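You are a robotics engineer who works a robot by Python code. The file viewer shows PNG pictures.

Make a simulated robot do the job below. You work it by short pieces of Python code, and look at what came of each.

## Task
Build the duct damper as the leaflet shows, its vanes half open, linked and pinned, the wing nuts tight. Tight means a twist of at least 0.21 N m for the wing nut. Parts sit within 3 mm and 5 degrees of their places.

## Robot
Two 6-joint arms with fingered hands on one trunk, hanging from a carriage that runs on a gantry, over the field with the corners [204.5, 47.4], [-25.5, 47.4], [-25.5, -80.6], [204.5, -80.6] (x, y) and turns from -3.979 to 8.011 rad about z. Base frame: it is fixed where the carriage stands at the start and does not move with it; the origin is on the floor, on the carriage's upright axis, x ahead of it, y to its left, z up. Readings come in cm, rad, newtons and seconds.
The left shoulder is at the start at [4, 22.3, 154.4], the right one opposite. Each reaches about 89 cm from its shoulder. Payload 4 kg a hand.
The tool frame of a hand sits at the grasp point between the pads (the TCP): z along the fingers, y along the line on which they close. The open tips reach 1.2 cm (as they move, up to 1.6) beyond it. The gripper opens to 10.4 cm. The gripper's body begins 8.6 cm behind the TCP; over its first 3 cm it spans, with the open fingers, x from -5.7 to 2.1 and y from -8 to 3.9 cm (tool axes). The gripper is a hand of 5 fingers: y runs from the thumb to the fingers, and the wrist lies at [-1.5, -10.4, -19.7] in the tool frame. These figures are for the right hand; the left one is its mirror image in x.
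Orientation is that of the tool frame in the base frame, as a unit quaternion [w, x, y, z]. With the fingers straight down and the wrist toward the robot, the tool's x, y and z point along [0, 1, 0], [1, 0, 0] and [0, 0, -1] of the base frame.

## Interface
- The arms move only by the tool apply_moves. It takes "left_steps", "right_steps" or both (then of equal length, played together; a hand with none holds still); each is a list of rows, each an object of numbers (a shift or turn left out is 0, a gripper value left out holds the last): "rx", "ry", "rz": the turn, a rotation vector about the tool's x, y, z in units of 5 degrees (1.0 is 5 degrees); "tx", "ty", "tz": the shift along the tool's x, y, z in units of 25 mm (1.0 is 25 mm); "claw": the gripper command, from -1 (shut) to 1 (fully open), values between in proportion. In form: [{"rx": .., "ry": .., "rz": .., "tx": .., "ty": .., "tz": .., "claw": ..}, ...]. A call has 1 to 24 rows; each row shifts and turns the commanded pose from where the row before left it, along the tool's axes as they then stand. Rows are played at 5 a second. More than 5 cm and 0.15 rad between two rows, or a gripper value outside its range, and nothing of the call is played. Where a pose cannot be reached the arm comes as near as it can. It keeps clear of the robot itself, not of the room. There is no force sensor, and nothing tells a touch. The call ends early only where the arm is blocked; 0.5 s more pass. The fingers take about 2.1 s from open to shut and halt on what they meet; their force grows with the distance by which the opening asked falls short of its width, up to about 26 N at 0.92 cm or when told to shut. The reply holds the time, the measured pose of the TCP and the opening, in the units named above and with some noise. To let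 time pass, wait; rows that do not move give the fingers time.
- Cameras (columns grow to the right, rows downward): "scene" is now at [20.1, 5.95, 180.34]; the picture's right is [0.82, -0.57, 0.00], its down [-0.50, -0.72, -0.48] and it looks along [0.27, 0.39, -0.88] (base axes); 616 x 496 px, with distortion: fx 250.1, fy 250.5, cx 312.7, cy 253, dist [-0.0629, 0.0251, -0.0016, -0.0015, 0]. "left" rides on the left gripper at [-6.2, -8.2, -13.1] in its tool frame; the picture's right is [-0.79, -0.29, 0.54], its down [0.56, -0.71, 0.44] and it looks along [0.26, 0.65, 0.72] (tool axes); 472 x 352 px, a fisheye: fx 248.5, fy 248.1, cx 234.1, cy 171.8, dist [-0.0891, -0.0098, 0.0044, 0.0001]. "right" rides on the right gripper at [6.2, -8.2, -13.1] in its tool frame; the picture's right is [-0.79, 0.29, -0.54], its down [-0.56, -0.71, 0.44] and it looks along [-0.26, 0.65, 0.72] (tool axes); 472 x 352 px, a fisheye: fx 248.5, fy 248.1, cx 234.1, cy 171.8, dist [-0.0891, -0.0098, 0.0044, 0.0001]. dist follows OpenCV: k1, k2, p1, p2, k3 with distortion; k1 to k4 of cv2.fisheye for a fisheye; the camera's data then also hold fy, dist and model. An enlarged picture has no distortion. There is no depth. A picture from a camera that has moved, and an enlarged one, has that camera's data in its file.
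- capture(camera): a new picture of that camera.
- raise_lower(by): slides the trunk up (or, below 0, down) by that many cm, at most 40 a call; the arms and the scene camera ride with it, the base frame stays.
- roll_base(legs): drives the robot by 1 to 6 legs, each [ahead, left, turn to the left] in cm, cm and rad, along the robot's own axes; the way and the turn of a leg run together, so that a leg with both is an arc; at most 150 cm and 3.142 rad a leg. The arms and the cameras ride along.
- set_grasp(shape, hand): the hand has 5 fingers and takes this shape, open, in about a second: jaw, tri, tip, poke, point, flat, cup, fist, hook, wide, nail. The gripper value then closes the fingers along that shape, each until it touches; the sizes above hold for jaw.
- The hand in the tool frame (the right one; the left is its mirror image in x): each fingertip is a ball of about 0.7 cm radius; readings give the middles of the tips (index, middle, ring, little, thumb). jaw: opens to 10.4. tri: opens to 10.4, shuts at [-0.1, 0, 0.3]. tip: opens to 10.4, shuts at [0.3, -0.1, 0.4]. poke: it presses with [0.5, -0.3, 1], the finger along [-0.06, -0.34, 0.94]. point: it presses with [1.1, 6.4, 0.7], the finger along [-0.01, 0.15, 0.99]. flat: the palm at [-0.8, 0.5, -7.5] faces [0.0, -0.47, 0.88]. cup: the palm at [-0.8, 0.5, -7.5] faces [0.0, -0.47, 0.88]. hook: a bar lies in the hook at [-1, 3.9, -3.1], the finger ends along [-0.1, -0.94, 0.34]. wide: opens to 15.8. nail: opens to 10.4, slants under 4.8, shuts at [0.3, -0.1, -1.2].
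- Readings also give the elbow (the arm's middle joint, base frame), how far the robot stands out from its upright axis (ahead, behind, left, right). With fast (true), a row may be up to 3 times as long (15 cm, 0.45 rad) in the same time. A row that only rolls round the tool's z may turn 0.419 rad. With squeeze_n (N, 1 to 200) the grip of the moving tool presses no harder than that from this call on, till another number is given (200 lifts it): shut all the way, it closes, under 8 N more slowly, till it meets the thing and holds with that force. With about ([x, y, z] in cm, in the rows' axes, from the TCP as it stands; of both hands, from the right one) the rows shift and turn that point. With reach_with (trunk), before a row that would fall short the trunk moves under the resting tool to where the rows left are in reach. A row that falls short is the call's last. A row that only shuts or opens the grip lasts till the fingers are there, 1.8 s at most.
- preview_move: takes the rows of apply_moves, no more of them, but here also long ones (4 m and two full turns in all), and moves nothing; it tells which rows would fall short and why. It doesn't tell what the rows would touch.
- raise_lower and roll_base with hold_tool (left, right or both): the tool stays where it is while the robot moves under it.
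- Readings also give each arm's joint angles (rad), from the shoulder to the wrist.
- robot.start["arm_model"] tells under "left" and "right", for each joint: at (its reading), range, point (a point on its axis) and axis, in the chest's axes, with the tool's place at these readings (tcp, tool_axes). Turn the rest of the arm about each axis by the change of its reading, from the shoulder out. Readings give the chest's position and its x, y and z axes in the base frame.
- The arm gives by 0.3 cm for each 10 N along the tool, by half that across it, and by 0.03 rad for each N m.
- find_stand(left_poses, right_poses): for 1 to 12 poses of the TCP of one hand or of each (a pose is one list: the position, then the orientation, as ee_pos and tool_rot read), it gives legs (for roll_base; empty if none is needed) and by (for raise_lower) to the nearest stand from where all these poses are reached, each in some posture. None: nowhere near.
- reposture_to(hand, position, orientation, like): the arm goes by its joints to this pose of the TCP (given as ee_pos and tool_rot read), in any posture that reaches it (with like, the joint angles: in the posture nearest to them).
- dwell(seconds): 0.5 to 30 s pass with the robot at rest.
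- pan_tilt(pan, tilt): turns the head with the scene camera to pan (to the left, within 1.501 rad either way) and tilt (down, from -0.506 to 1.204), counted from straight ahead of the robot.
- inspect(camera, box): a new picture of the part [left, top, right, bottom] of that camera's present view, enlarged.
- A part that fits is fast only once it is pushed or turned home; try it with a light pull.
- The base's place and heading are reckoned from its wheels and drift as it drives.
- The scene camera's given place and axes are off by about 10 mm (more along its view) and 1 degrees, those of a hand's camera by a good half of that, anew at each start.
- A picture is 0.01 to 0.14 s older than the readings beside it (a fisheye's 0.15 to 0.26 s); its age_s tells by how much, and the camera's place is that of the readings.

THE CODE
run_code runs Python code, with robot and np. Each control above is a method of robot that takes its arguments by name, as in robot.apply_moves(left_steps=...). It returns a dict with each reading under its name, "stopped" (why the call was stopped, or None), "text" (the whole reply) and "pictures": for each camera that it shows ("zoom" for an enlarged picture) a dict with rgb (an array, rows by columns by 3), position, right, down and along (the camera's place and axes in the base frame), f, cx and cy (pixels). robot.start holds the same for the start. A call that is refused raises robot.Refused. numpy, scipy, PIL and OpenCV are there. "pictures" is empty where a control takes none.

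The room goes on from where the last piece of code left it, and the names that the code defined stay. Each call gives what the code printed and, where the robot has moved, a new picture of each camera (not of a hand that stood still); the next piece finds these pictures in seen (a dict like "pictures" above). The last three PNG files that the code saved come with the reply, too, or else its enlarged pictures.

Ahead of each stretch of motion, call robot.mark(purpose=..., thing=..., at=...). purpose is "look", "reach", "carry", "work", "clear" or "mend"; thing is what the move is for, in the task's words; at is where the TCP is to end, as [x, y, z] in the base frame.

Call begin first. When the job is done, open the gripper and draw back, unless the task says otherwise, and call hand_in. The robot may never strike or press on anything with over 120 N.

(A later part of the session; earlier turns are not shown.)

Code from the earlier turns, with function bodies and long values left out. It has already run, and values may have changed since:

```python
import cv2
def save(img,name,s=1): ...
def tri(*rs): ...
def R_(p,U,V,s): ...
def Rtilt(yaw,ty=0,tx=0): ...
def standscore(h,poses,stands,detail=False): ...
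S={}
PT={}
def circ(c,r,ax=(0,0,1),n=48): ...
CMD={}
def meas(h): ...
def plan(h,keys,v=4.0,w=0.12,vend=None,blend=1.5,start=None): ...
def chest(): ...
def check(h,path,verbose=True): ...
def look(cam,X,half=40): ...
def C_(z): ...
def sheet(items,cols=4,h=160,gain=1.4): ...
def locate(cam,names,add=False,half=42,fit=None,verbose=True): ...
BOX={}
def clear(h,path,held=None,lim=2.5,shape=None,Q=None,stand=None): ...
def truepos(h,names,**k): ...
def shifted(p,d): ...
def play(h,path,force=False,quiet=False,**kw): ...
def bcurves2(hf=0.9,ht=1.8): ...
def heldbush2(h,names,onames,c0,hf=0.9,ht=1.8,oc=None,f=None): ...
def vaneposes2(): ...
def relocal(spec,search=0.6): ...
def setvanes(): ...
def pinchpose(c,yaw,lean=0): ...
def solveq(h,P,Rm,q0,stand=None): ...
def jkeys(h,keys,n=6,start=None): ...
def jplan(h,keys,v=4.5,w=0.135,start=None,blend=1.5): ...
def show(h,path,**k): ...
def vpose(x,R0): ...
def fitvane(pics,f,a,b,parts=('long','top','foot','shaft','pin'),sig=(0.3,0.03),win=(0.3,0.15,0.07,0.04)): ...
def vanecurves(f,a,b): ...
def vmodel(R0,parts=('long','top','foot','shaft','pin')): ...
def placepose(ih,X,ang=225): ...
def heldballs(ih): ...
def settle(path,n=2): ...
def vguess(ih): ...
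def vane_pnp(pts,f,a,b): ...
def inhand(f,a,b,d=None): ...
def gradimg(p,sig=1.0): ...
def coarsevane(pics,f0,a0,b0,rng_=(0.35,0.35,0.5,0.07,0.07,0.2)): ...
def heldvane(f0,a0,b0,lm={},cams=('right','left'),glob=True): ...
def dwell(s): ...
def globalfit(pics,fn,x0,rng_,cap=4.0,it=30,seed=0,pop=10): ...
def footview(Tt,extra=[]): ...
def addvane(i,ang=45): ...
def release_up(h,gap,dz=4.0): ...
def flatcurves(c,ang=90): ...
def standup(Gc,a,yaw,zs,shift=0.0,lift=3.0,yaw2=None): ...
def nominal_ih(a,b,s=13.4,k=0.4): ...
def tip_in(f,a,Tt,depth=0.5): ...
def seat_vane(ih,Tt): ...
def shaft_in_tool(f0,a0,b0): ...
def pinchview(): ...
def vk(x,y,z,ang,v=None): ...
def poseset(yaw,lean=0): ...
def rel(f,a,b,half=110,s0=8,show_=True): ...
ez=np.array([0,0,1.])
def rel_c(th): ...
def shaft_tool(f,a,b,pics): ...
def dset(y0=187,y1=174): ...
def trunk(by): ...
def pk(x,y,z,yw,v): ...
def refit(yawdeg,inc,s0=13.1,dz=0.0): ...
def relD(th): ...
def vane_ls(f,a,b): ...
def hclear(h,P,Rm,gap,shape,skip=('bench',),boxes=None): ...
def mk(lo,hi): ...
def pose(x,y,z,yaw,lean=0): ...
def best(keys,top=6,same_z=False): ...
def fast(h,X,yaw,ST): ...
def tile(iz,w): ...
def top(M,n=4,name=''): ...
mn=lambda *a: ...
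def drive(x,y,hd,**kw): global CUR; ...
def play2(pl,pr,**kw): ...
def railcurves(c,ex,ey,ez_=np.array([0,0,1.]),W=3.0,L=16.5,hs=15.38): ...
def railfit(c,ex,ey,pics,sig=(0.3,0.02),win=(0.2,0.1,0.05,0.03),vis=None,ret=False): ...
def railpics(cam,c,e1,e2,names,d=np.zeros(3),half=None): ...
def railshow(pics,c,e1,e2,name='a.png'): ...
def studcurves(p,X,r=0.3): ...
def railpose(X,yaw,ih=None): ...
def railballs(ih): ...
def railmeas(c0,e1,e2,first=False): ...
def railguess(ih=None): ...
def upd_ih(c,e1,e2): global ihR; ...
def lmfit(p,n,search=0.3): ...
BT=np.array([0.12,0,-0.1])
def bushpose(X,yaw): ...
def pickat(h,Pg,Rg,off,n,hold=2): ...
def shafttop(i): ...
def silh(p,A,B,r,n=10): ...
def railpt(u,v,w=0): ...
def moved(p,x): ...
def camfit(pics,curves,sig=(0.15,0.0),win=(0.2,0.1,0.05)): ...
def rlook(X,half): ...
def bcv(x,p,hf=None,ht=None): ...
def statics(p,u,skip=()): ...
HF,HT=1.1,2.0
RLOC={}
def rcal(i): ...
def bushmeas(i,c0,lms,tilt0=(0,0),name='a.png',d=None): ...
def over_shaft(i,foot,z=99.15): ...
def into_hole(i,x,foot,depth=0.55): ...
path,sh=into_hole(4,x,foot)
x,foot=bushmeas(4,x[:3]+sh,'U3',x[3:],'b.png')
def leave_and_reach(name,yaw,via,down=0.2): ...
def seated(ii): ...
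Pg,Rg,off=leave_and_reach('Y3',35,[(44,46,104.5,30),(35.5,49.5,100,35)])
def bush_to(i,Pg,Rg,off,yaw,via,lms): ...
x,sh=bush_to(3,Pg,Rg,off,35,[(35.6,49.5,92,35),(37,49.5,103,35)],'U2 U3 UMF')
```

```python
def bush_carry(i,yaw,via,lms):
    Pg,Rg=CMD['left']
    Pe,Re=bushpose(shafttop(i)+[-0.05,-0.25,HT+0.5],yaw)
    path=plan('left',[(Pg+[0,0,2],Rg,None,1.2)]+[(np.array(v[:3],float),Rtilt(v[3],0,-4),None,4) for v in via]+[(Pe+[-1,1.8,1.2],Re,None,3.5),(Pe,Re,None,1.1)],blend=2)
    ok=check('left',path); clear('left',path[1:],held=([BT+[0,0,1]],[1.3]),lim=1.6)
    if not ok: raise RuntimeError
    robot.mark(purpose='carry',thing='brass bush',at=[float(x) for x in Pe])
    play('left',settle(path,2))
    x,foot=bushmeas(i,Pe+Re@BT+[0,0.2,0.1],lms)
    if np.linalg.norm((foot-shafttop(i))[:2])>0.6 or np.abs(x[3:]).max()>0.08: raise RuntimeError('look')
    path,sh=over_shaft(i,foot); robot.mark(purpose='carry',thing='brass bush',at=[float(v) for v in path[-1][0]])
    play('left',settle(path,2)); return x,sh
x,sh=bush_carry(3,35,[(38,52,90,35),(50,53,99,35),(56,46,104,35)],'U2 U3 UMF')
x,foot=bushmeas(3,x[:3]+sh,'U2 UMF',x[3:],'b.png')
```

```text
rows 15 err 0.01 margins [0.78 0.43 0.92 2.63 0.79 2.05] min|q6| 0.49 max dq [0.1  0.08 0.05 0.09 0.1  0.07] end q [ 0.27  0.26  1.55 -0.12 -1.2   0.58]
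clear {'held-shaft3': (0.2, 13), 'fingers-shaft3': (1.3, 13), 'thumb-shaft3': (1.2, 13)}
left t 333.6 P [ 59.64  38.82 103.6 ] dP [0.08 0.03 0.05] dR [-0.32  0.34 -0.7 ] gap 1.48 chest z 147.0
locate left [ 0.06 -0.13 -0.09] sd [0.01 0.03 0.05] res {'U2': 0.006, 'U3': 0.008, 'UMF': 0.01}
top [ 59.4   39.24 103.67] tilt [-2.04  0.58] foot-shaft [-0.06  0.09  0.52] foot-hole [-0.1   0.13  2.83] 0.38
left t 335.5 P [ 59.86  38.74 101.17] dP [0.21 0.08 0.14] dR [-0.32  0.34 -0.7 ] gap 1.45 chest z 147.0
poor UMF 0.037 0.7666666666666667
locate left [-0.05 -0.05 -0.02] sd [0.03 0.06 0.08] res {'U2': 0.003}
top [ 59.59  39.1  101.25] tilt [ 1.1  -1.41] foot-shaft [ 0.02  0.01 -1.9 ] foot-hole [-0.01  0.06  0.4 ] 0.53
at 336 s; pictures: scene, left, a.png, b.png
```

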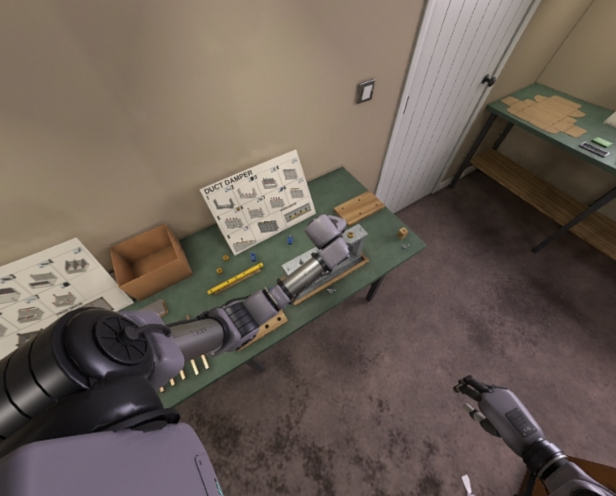

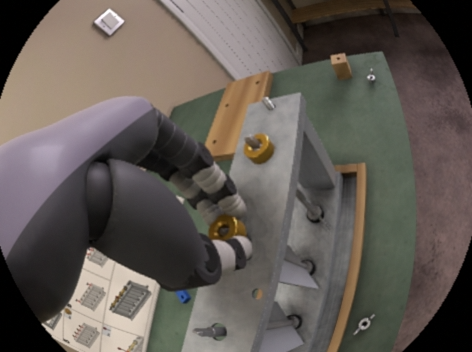

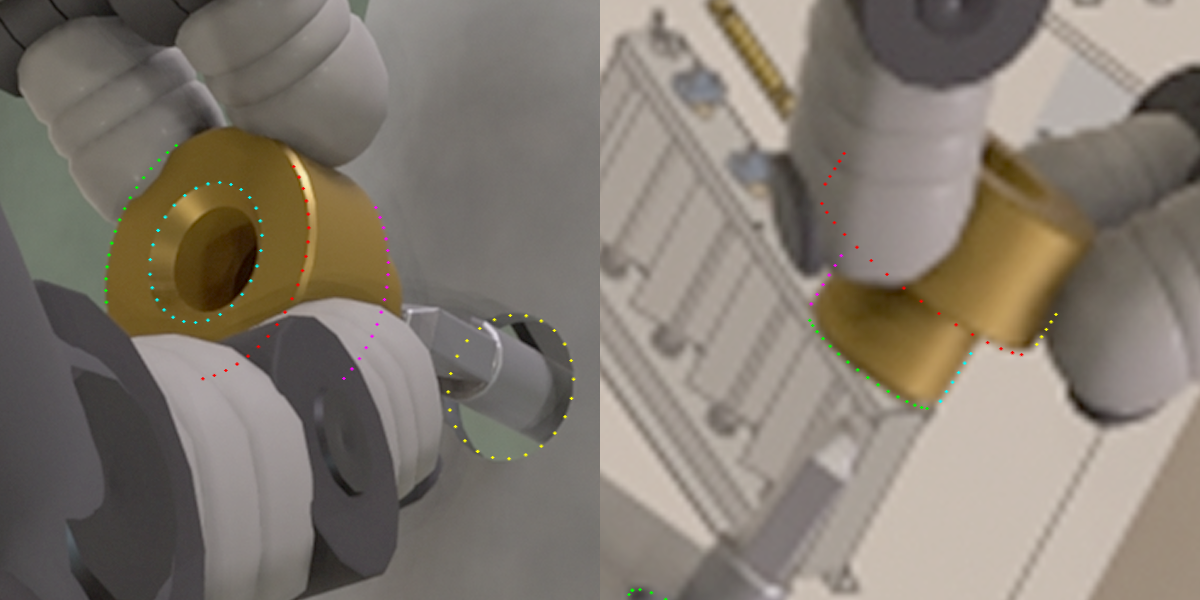

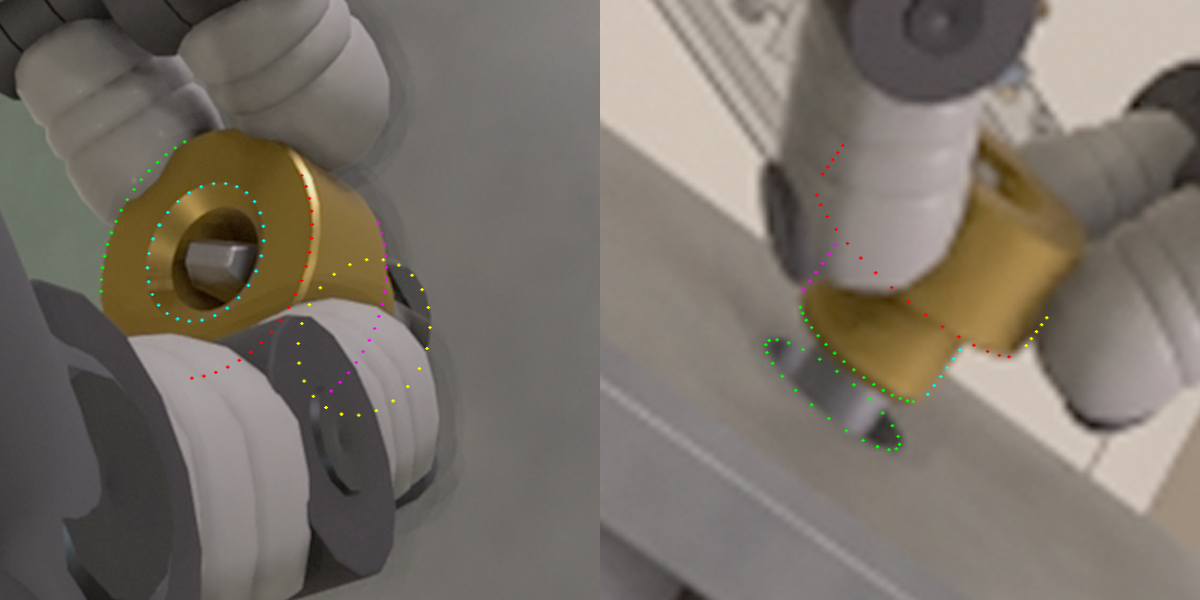

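```python
def finish(i,x,foot,lms):
    path,sh=into_hole(i,x,foot,0.6); robot.mark(purpose='carry',thing='brass bush',at=[float(v) for v in path[-1][0]])
    play('left',settle(path,1)); x,foot=bushmeas(i,x[:3]+sh,lms,x[3:],'b.png'); dep=PT['U%d'%i][2]-foot[2]
    if dep<0.35: raise RuntimeError('not in')
    return float(np.clip(0.82-dep,0,0.4))
def reach_check(name,yaw,via):
    P1,Rm=CMD['left']; Pg,Rg=bushpose(PT[name],yaw)
    path=plan('left',[(P1+[-0.5,0.5,4.2],Rm,None,2)]+[(np.array(v[:3],float),Rtilt(v[3],0,-4),None) for v in via]+[(Pg+[0,0,7],Rg,None),(Pg+[0,0,2.2],Rg,None,2.2)],v=4.2,w=0.14,blend=2)
    return check('left',path)
via=[(50,50,104,45),(32,59,96,62)]
if reach_check('Y4',70,via):
    dn=finish(3,x,foot,'U2 UMF'); Pg,Rg,off=leave_and_reach('Y4',70,via,dn); seated([3,4])
```

```text
rows 18 err 0.01 margins [0.3  0.43 0.79 2.61 0.76 0.96] min|q6| 0.55 max dq [0.12 0.1  0.08 0.07 0.07 0.15] end q [-0.66  0.77  1.27 -0.25 -0.55  1.9 ]
left t 337.2 P [ 59.85  38.78 100.23] dP [0.19 0.17 0.2 ] dR [-0.32  0.34 -0.7 ] gap 1.39 chest z 147.01
locate left [-0.06 -0.06 -0.04] sd [0.02 0.04 0.06] res {'U2': 0.009, 'UMF': 0.011}
top [ 59.58  39.12 100.18] tilt [ 0.74 -1.63] foot-shaft [ 0.03  0.04 -2.97] foot-hole [-0.01  0.09 -0.66] 0.55
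rows 18 err 0.02 margins [0.3  0.41 0.79 2.61 0.79 0.97] min|q6| 0.55 max dq [0.13 0.11 0.09 0.07 0.07 0.16] end q [-0.66  0.77  1.27 -0.25 -0.55  1.9 ]
clear {'fingers-bench': (1.1, 15), 'thumb-bench': (0.8, 15)}
left t 343.3 P [20.08 61.93 86.1 ] dP [ 0.21  0.18 -0.06] dR [-0.26  0.07 -0.4 ] gap 3.55 chest z 147.0
locate left [0.07 0.03 0.  ] sd [0.03 0.06 0.08] res {'Y4': 0.003}
true [20.15 61.96 86.1 ] true-cmd [ 0.29  0.21 -0.06]
at 343 s; pictures: scene, left, b.png, a.png
```

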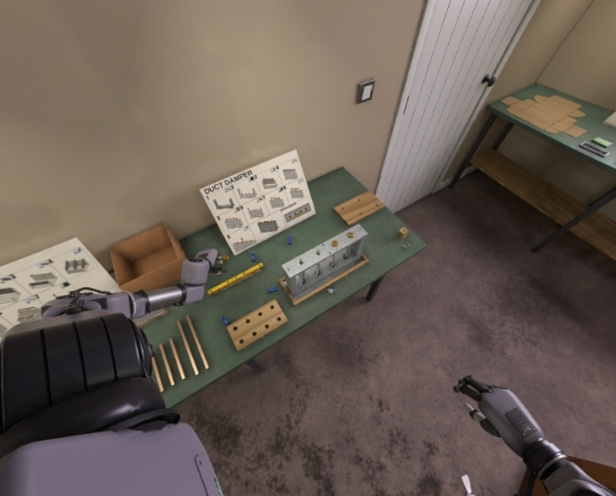

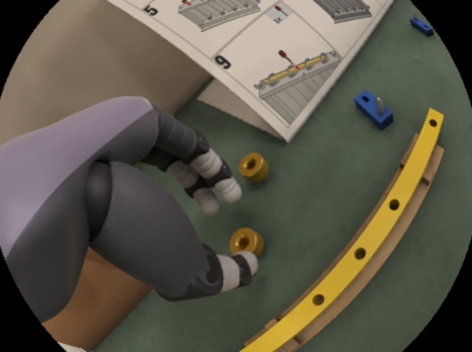

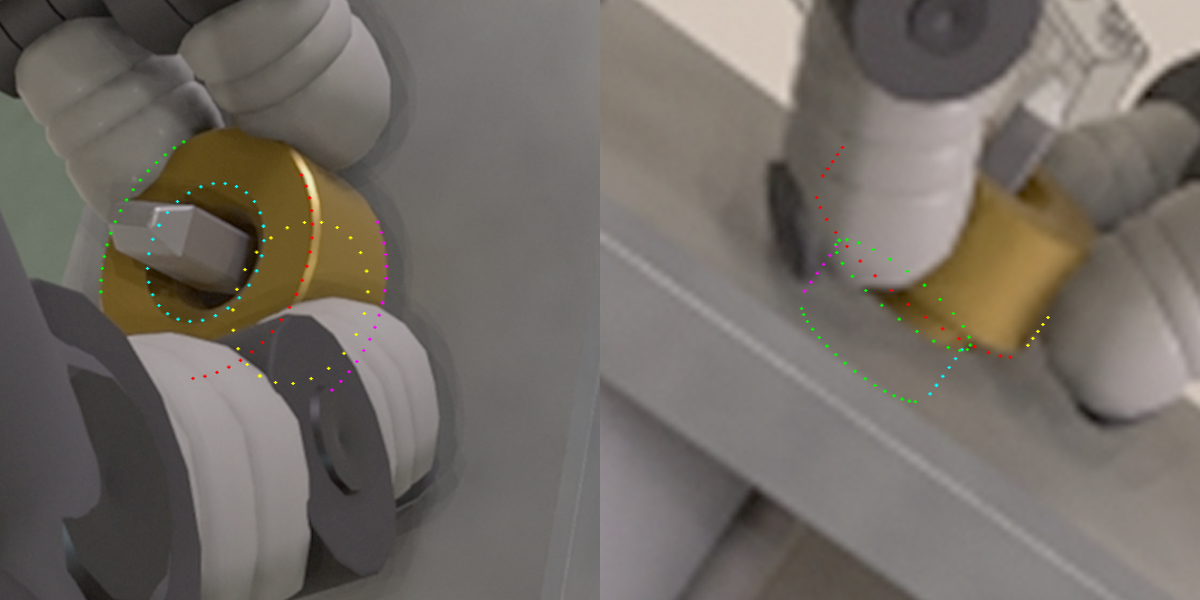

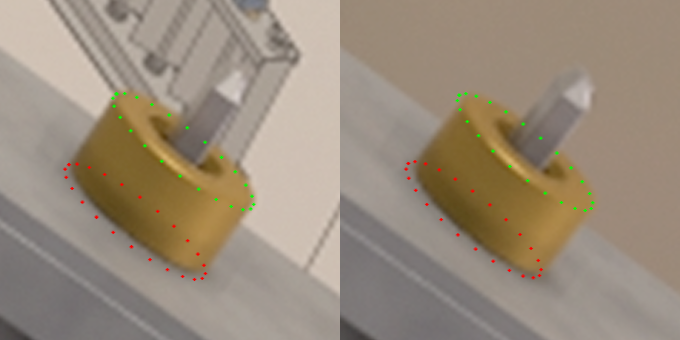

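```python
for n in('Y4','Y1'):
    PT[n][2]=83.93; p=C_(look('left',PT[n],42)); cc,r,e,ok=lmfit(p,n,0.4); print(n,cc-PT[n],e,ok); PT[n]=cc
Pg,Rg=bushpose(PT['Y4'],70); off=meas('left')[0]-CMD['left'][0]
zC2=C_(look('left',[34.1,61,83],40)); zLK=C_(look('left',[27,55,83.9],90))
pickat('left',Pg,Rg,off,12)
if 1.2<S['left_finger_gap']<2.3:
    x,sh=bush_carry(2,40,[(24,61,89,68),(42,54,99,52),(49,46,104,43)],'U1 U2 UMF')
    x,foot=bushmeas(2,x[:3]+sh,'U1 UMF',x[3:],'b.png')
```

```text
Y4 [-0.11  0.08  0.  ] 0.007114613916202675 0.95
Y1 [-0.14 -0.04  0.  ] 0.009672957063534063 0.9666666666666667
left t 346.1 P [19.83 61.77 83.8 ] dP [ 0.29  0.12 -0.06] dR [-0.26  0.07 -0.4 ] gap 1.34 chest z 147.0
[[-0.73, 1.24, 0.39], [1.05, 1.45, 0.46], [2.54, -0.74, -5.92], [4.16, -0.89, -6.48], [0.04, -1.69, 0.26]]
rows 17 err 0.01 margins [0.49 0.49 0.69 2.57 0.71 1.11] min|q6| 0.51 max dq [0.09 0.1  0.09 0.07 0.07 0.12] end q [ 0.06  0.32  1.78 -0.14 -1.28  0.72]
clear {'held-bench': (1.6, 0), 'held-shaft2': (0.2, 15), 'fingers-shaft2': (1.3, 15), 'thumb-shaft2': (1.2, 15)}
left t 350.0 P [ 52.71  38.84 103.63] dP [0.13 0.03 0.08] dR [-0.18  0.31 -0.2 ] gap 1.32 chest z 147.0
locate left [ 0.04 -0.07 -0.02] sd [0.01 0.02 0.04] res {'U1': 0.007, 'U2': 0.005, 'UMF': 0.007}
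top [ 52.58  39.04 103.78] tilt [-0.71  0.22] foot-shaft [ 0.06 -0.11  0.63] foot-hole [ 0.04 -0.06  2.94] 0.55
left t 351.9 P [ 52.71  38.84 101.01] dP [ 0.17 -0.03  0.09] dR [-0.23  0.21 -0.21] gap 1.33 chest z 147.0
locate left [-0.05 -0.12 -0.06] sd [0.01 0.02 0.03] res {'U1': 0.004, 'UMF': 0.002}
top [ 52.53  39.14 101.13] tilt [-0.31 -0.37] foot-shaft [ 0.    0.01 -2.02] foot-hole [-0.02  0.05  0.29] 0.54
at 352 s; pictures: scene, left, a.png, b.png
```

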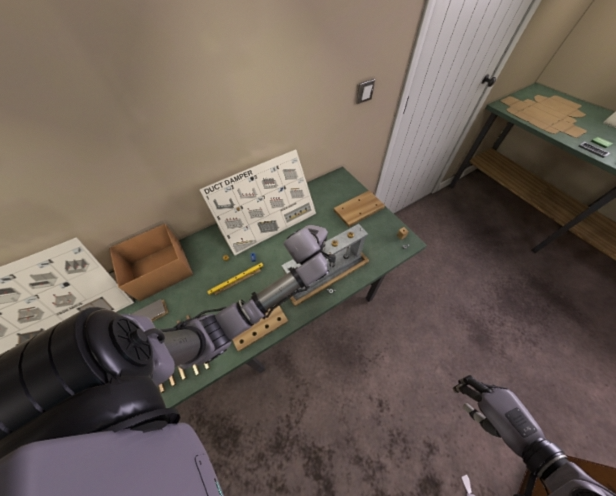

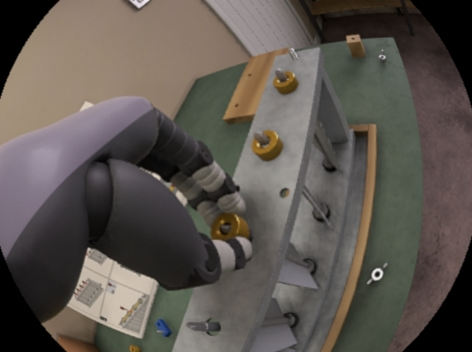

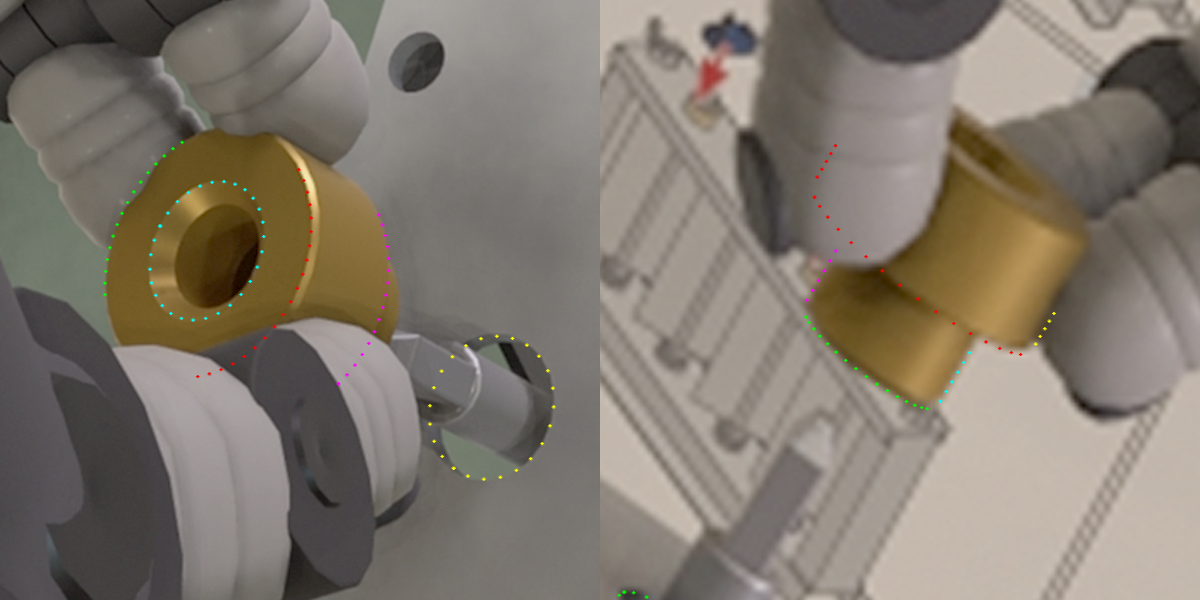

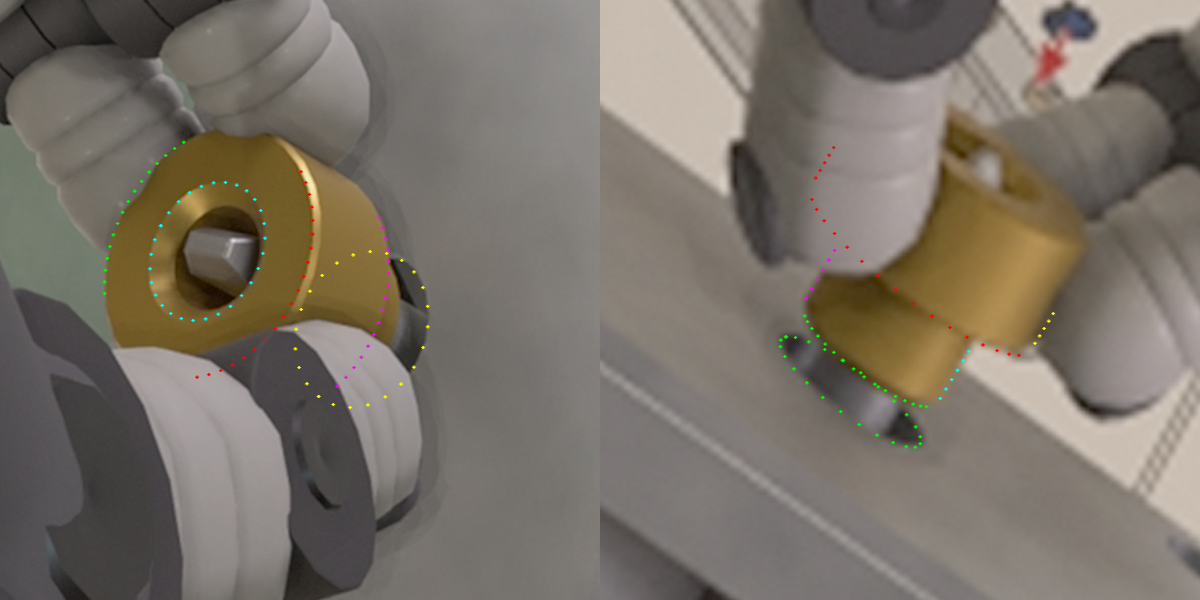

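```python
via=[(46,49,104,55),(28,60,96,92)]
if reach_check('Y1',102,via):
    dn=finish(2,x,foot,'U1 UMF'); Pg,Rg,off=leave_and_reach('Y1',102,via,dn); seated([2,3,4])
```

```text
rows 16 err 0.01 margins [0.62 0.48 0.68 2.72 0.69 1.06] min|q6| 0.97 max dq [0.09 0.11 0.17 0.05 0.06 0.17] end q [-0.23  0.69  1.05 -0.02 -0.97  1.85]
left t 353.2 P [ 52.72  38.97 100.31] dP [0.16 0.15 0.27] dR [-0.23  0.21 -0.21] gap 1.33 chest z 147.0
locate left [-0.12 -0.08  0.02] sd [0.01 0.02 0.03] res {'U1': 0.009, 'UMF': 0.004}
top [ 52.56  39.03 100.48] tilt [-0.52 -0.19] foot-shaft [ 0.04 -0.1  -2.67] foot-hole [ 0.02 -0.06 -0.36] 0.55
rows 17 err 0.02 margins [0.62 0.46 0.69 2.69 0.71 1.06] min|q6| 0.97 max dq [0.09 0.11 0.16 0.05 0.06 0.17] end q [-0.24  0.69  1.05 -0.02 -0.97  1.85]
clear {'fingers-bench': (1.0, 14), 'thumb-bench': (0.7, 14)}
left t 359.2 P [24.21 66.41 85.9 ] dP [-0.03  0.16 -0.13] dR [-0.54 -0.01 -0.28] gap 3.46 chest z 147.0
locate left [-0.05 -0.24 -0.09] sd [0.05 0.04 0.08] res {'Y1': 0.01}
true [24.16 66.17 85.81] true-cmd [-0.08 -0.08 -0.22]
at 359 s; pictures: scene, left, b.png, a.png
```

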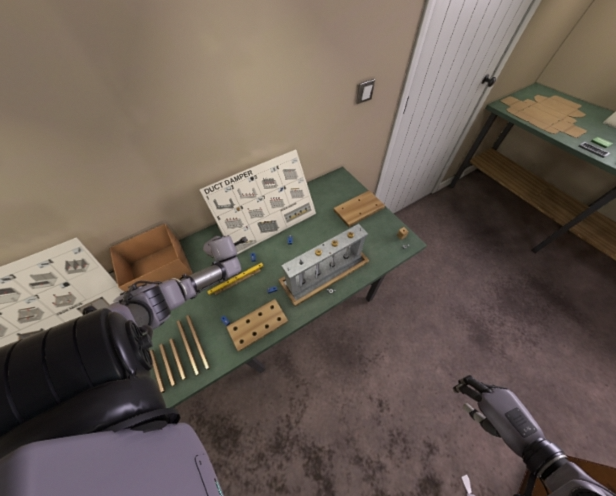

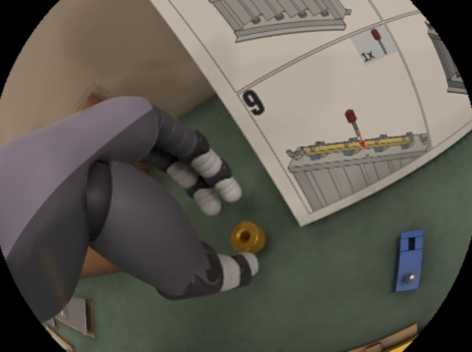

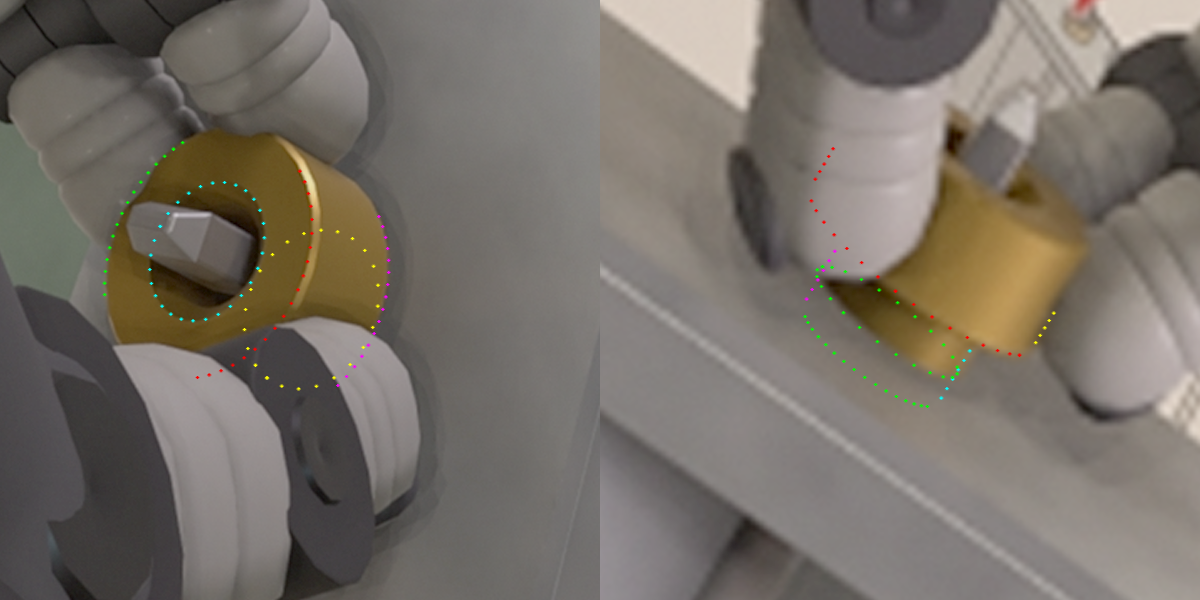

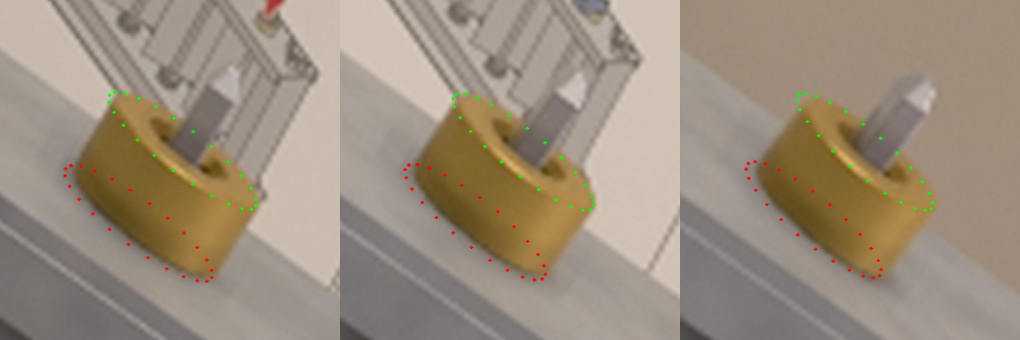

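```python
for i in(1,2,3,4): PT['V%d'%i]=PT['U%d'%i]+[0,0,1.04]
zC2b=C_(look('left',[34.1,61,83],45))
pickat('left',Pg,Rg,off,12)
if 1.2<S['left_finger_gap']<2.3:
    x,sh=bush_carry(1,45,[(24.3,64,89,98),(38,56,98,70),(43.5,46,104,52)],'U1 V2 UMF')
    x,foot=bushmeas(1,x[:3]+sh,'V2 UMF',x[3:],'b.png')
```

```text
left t 361.9 P [24.49 66.58 83.93] dP [ 0.17  0.25 -0.01] dR [-0.54 -0.01 -0.28] gap 1.24 chest z 147.0
[[-0.72, 1.31, 0.37], [1.01, 1.57, 0.43], [2.58, -0.66, -6.13], [4.15, -0.86, -6.62], [-0.05, -1.38, 0.35]]
rows 16 err 0.01 margins [0.74 0.55 0.51 2.7  0.66 1.13] min|q6| 0.92 max dq [0.11 0.09 0.19 0.04 0.07 0.12] end q [-0.15  0.38  1.98 -0.16 -1.34  0.89]
clear {'held-shaft1': (0.2, 14), 'fingers-shaft1': (1.3, 14), 'thumb-shaft1': (1.3, 14)}
left t 365.7 P [ 45.64  38.98 103.64] dP [0.05 0.18 0.09] dR [-0.06  0.21 -0.32] gap 1.25 chest z 147.0
locate left [-0.11 -0.08  0.04] sd [0.02 0.03 0.04] res {'U1': 0.016, 'V2': 0.034, 'UMF': 0.029}
top [ 45.38  39.53 103.68] tilt [-4.35  1.19] foot-shaft [-0.02  0.36  0.53] foot-hole [-0.04  0.38  2.85] 0.35
left t 367.6 P [ 45.72  38.66 101.02] dP [0.09 0.23 0.  ] dR [-0.17  0.25 -0.18] gap 1.31 chest z 147.0
locate left [ 0.02 -0.07  0.01] sd [0.04 0.04 0.06] res {'V2': 0.024, 'UMF': 0.026}
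top [ 45.43  39.07 101.22] tilt [-1.19  0.5 ] foot-shaft [-0.07 -0.08 -1.93] foot-hole [-0.09 -0.06  0.39] 0.47
at 368 s; pictures: scene, left, a.png, b.png
```

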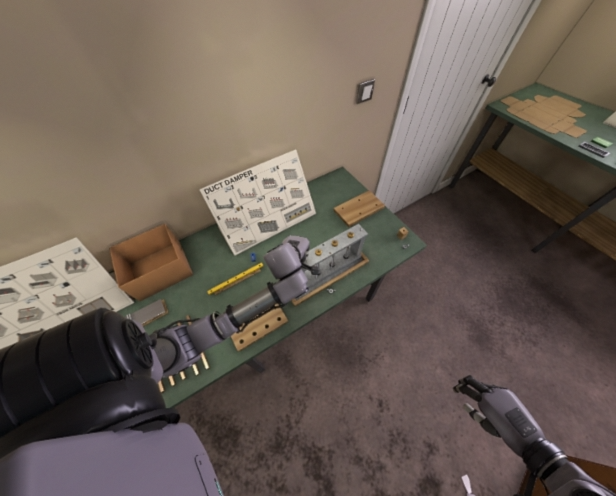

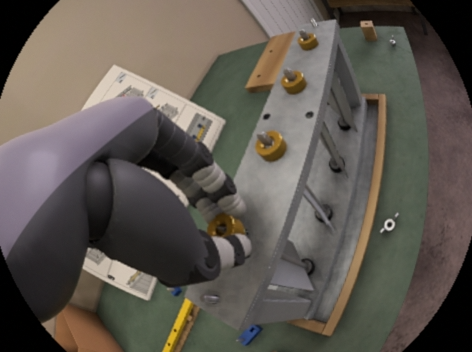

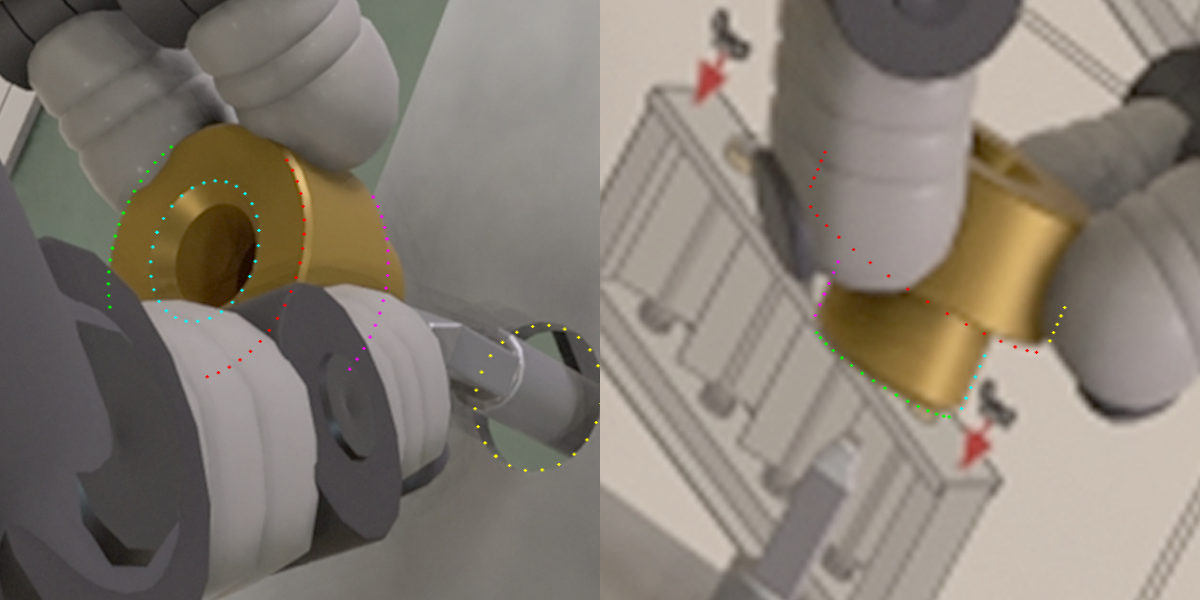

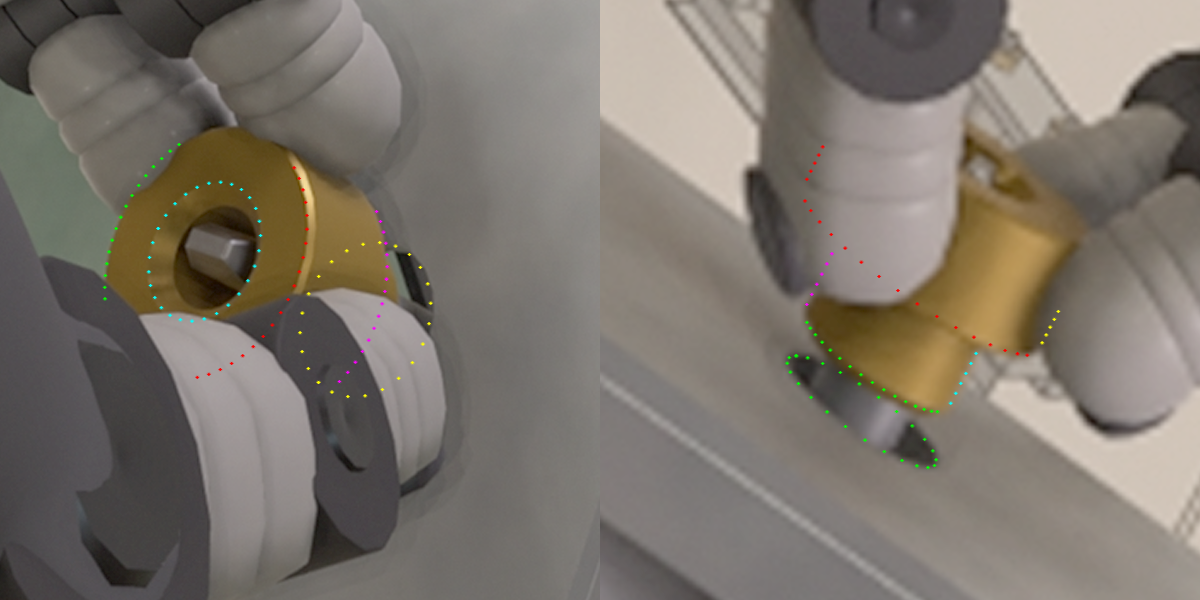

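```python
dn=finish(1,x,foot,'V2 UMF')
P,Rm=CMD['left']; P1=P+[0,0,-dn]
robot.mark(purpose='clear',thing='brass bush',at=[float(P1[0]),float(P1[1]),104.5])
play('left',[(P1,Rm,None),(P1,Rm,3.3),(P1,Rm,None)]+[(P1+[0,0,z],Rm,None) for z in(0.7,2.0,3.6,4.6,4.6)]); seated([1,2,3,4])
dl_=locate('left','V2 UMF V3')[0]; dS=locate('scene','B1 B3 B4 W23 W24')[0]
NP=[shifted(C_(look('left',PT['NL'],22)),dl_),shifted(C_(look('scene',PT['NL'],9)),dS),rlook(PT['NL'],10)]
save(np.hstack([cv2.resize(p['rgb'],None,fx=1.2,fy=1.2,interpolation=cv2.INTER_CUBIC)[:560] for p in NP]),'c.png')
```

```text
left t 369.3 P [ 45.73  38.63 100.22] dP [-0.    0.15  0.19] dR [-0.06  0.21 -0.43] gap 1.34 chest z 147.01
locate left [-0.05 -0.05 -0.01] sd [0.04 0.04 0.05] res {'V2': 0.033, 'UMF': 0.033}
top [ 45.51  39.08 100.34] tilt [ 0.29 -0.18] foot-shaft [-0.05 -0.04 -2.81] foot-hole [-0.07 -0.02 -0.49] 0.45
left t 372.2 P [ 45.8   38.51 104.33] dP [0.07 0.03 0.03] dR [-0.32  0.19 -0.44] gap 3.47 chest z 147.0
locate left [ 0.02 -0.23 -0.02] sd [0.04 0.03 0.05] res {'V2': 0.033, 'UMF': 0.031, 'V3': 0.029}
locate scene [0.05 0.03 0.01] sd [0.04 0.04 0.07] res {'B1': 0.02, 'B3': 0.015, 'B4': 0.016, 'W23': 0.018, 'W24': 0.013}
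at 372 s; pictures: scene, left, b.png, a.png, c.png
```

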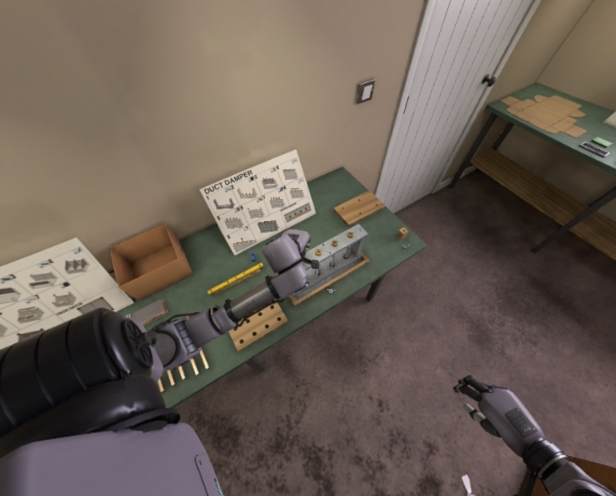

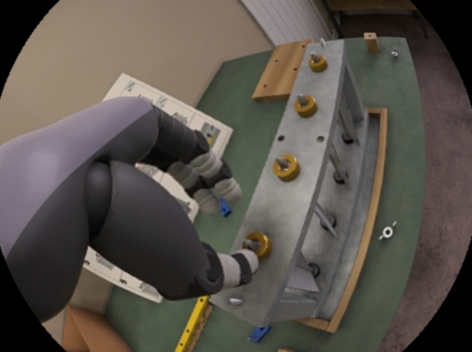

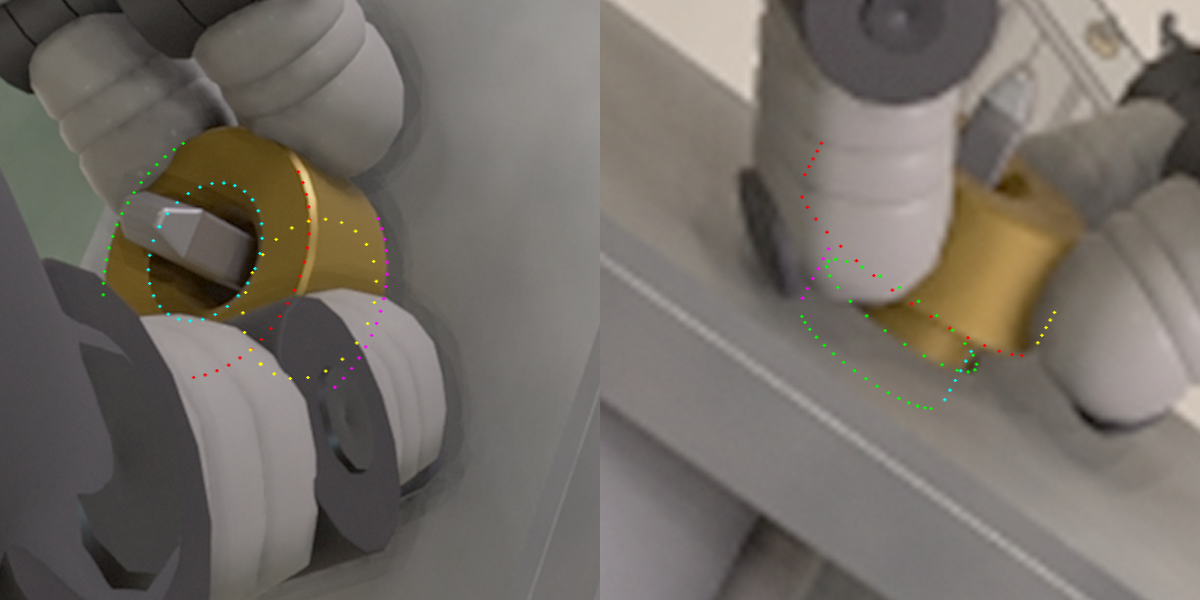

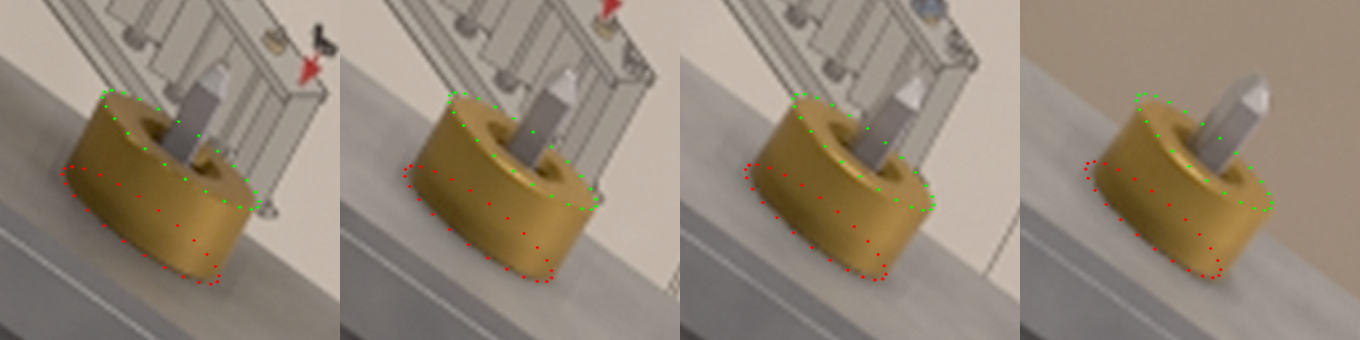

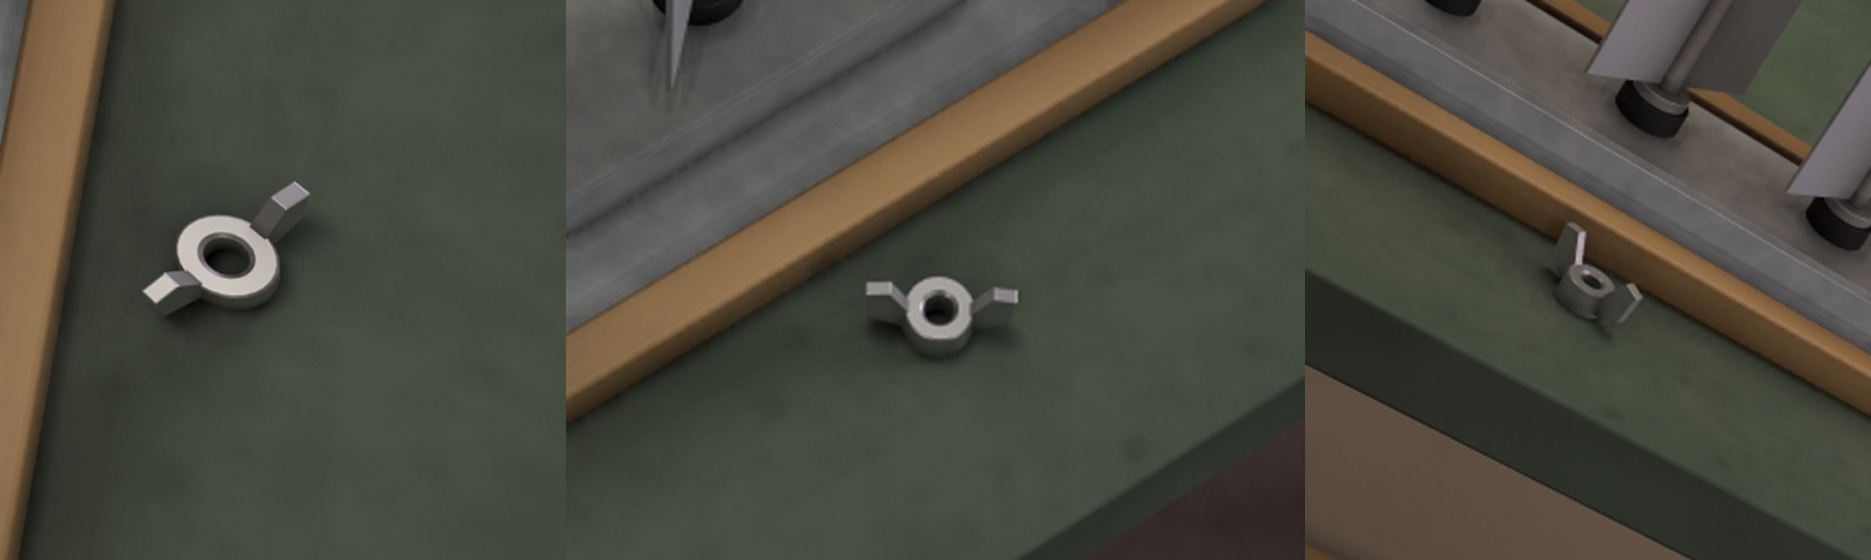

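```python
pts={'hub':[(228,257),(373,308),(286,280)],'wE':[(291,195),(439,296),(332,290)],'wW':[(160,285),(314,288),(274,227)]}
NQ={}
for n,uv in pts.items():
    r_=tri(*[R_(p,*q,1.2) for p,q in zip(NP,uv)]); NQ[n]=r_[0]; print(n,r_)
print('dir',np.degrees(np.arctan2(*(NQ['wE']-NQ['wW'])[1::-1])),'span',np.linalg.norm(NQ['wE']-NQ['wW']))
def nutcurves(c,ang,ax=ez):
    "c: centre of the hub's top"
    ax=np.array(ax,float); e=np.array([np.cos(np.radians(ang)),np.sin(np.radians(ang)),0]); e-=ax*(e@ax); e/=np.linalg.norm(e); n=np.cross(ax,e)
    th=np.linspace(0,2*np.pi,24,endpoint=False); ring=lambda X,r:X+r*(np.outer(np.cos(th),e)+np.outer(np.sin(th),n))
    out=[ring(c,NUT['R']),ring(c,0.37),ring(c-NUT['h']*ax,NUT['R'])]
    W=[]
    for s in(1,-1):
        poly=[c+s*u*e+w*ax for u,w in NUT['wing']]
        for t in(1,-1): W+=[np.linspace(A+t*NUT['t']*n,B+t*NUT['t']*n,5) for A,B in zip(poly[:-1],poly[1:])]
    return out+[np.vstack(W)]
NUT=dict(R=0.66,h=0.85,t=0.125,wing=[(0.6,0),(1.05,0.8),(1.5,0.8),(1.5,0.1),(0.66,-0.7)])
ang=np.degrees(np.arctan2(*(NQ['wE']-NQ['wW'])[1::-1]))
save(sheet([(p,nutcurves(NQ['hub'],ang),NQ['hub'],2.2) for p in NP],3,280,1.3),'a.png')
```

```text
hub (array([52.95, 30.36, 82.81]), [0.03, 0.02, 0.02])
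wE (array([54.06, 29.56, 83.72]), [0.03, 0.05, 0.08])
wW (array([51.93, 31.16, 83.72]), [0.02, 0.04, 0.05])
dir -36.85889580353053 span 2.662059198389429
at 372 s; pictures: a.png
```

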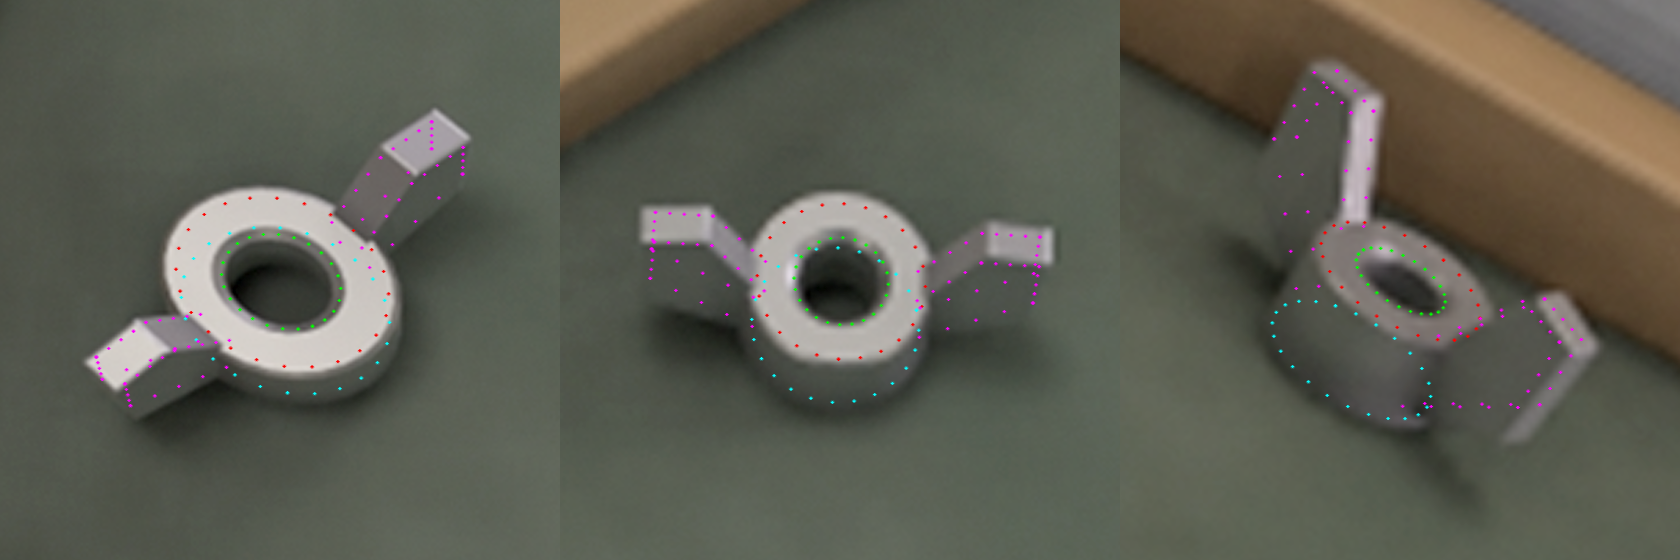

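```python
NUT=dict(R=0.72,h=0.9,t=0.15,wing=[(0.66,0),(1.1,0.9),(1.6,0.9),(1.6,-0.15),(0.72,-0.7)])
BOX['tray']=mk((38,32.65,82),(74,45.6,83.5))
for i in(1,2,3,4): BOX['bush%d'%i]=mk(PT['U%d'%i]-[1.05,1.05,0],PT['U%d'%i]+[1.05,1.05,1.1])
def frame_of(ti,tt):
    "pinch frame in the tool frame from the index and thumb tips"
    ti=np.array(ti,float); tt=np.array(tt,float); y=(ti-tt)/np.linalg.norm(ti-tt); x=np.cross(y,[0,0,1.]); x/=np.linalg.norm(x); return (ti+tt)/2,np.array([x,y,np.cross(x,y)]).T
ML,FL=frame_of((-0.64,1.2,0.42),(0,-1.25,0.28)); print(ML,FL)
def pinchL(c,yaw,lean=0): Rm=Rtilt(yaw,lean,0)@FL.T; return np.array(c,float)-Rm@ML,Rm
hubN=NQ['hub'].copy(); hubN[2]=82.83; angN=-36.9
for lean in(-8,0,8):
    print(lean,[hclear('left',*pinchL(hubN+[0,dy,dz-0.28],angN+46,lean),2.4,'tip') for dy,dz in((0,0),(0,2),(-1.5,5),(-1.5,10))])
C,Hc=chest(); st0=[(C[0],C[1],C[2],np.degrees(np.arctan2(Hc[1,0],Hc[0,0])))]
for lean in(-8,0):
    for z in(101,99.5): print(lean,z,standscore('left',[pinchL([40.67,39.1,z],w,lean) for w in range(-105,136,15)],st0).round(2))
print([hclear('left',*pinchL([40.67,39.1,99.5],w),3.5,'tip',skip=('bench','postL','toprail')) for w in range(-90,121,30)])
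```

```text
[-0.32 -0.03  0.35] [[ 0.97 -0.25  0.01]
 [ 0.25  0.97 -0.05]
 [-0.    0.06  1.  ]]
-8 [(-0.6, 'palm-blade2'), (-0.6, 'palm-blade2'), (-0.1, 'palm-toprail'), (-0.0, 'fingers-toprail')]
0 [(0.7, 'palm-blade2'), (0.7, 'palm-blade2'), (0.8, 'palm-toprail'), (0.9, 'fingers-toprail')]
8 [(1.1, 'fingers-tray'), (1.4, 'fingers-tray'), (2.1, 'palm-toprail'), (1.6, 'fingers-toprail')]
-8 101 [[ 0.14  0.38  0.65  0.78  0.61  0.39  0.39  0.49  0.46  0.45  0.47  0.51  0.38  0.23  0.09 -1.71 -5.83]]
-8 99.5 [[ 0.14  0.37  0.64  0.82  0.65  0.46  0.44  0.52  0.5   0.49  0.51  0.5   0.41  0.28  0.13 -0.51 -4.51]]
0 101 [[ 0.31  0.58  0.79  0.65  0.4   0.35  0.48  0.46  0.45  0.46  0.51  0.44  0.29  0.14 -0.12 -4.35 -8.38]]
0 99.5 [[ 0.31  0.57  0.83  0.7   0.47  0.41  0.5   0.5   0.49  0.51  0.51  0.42  0.34  0.18  0.03 -3.1  -6.97]]
[(1.9, 'fingers-shaft1'), (1.6, 'fingers-blade1'), (0.6, 'fingers-bush1'), (0.2, 'fingers-shaft1'), (0.8, 'fingers-bush1'), (2.2, 'fingers-bush1'), (2.1, 'thumb-blade1'), (1.4, 'thumb-blade1')]
at 372 s; pictures: none, as the robot has not moved
```

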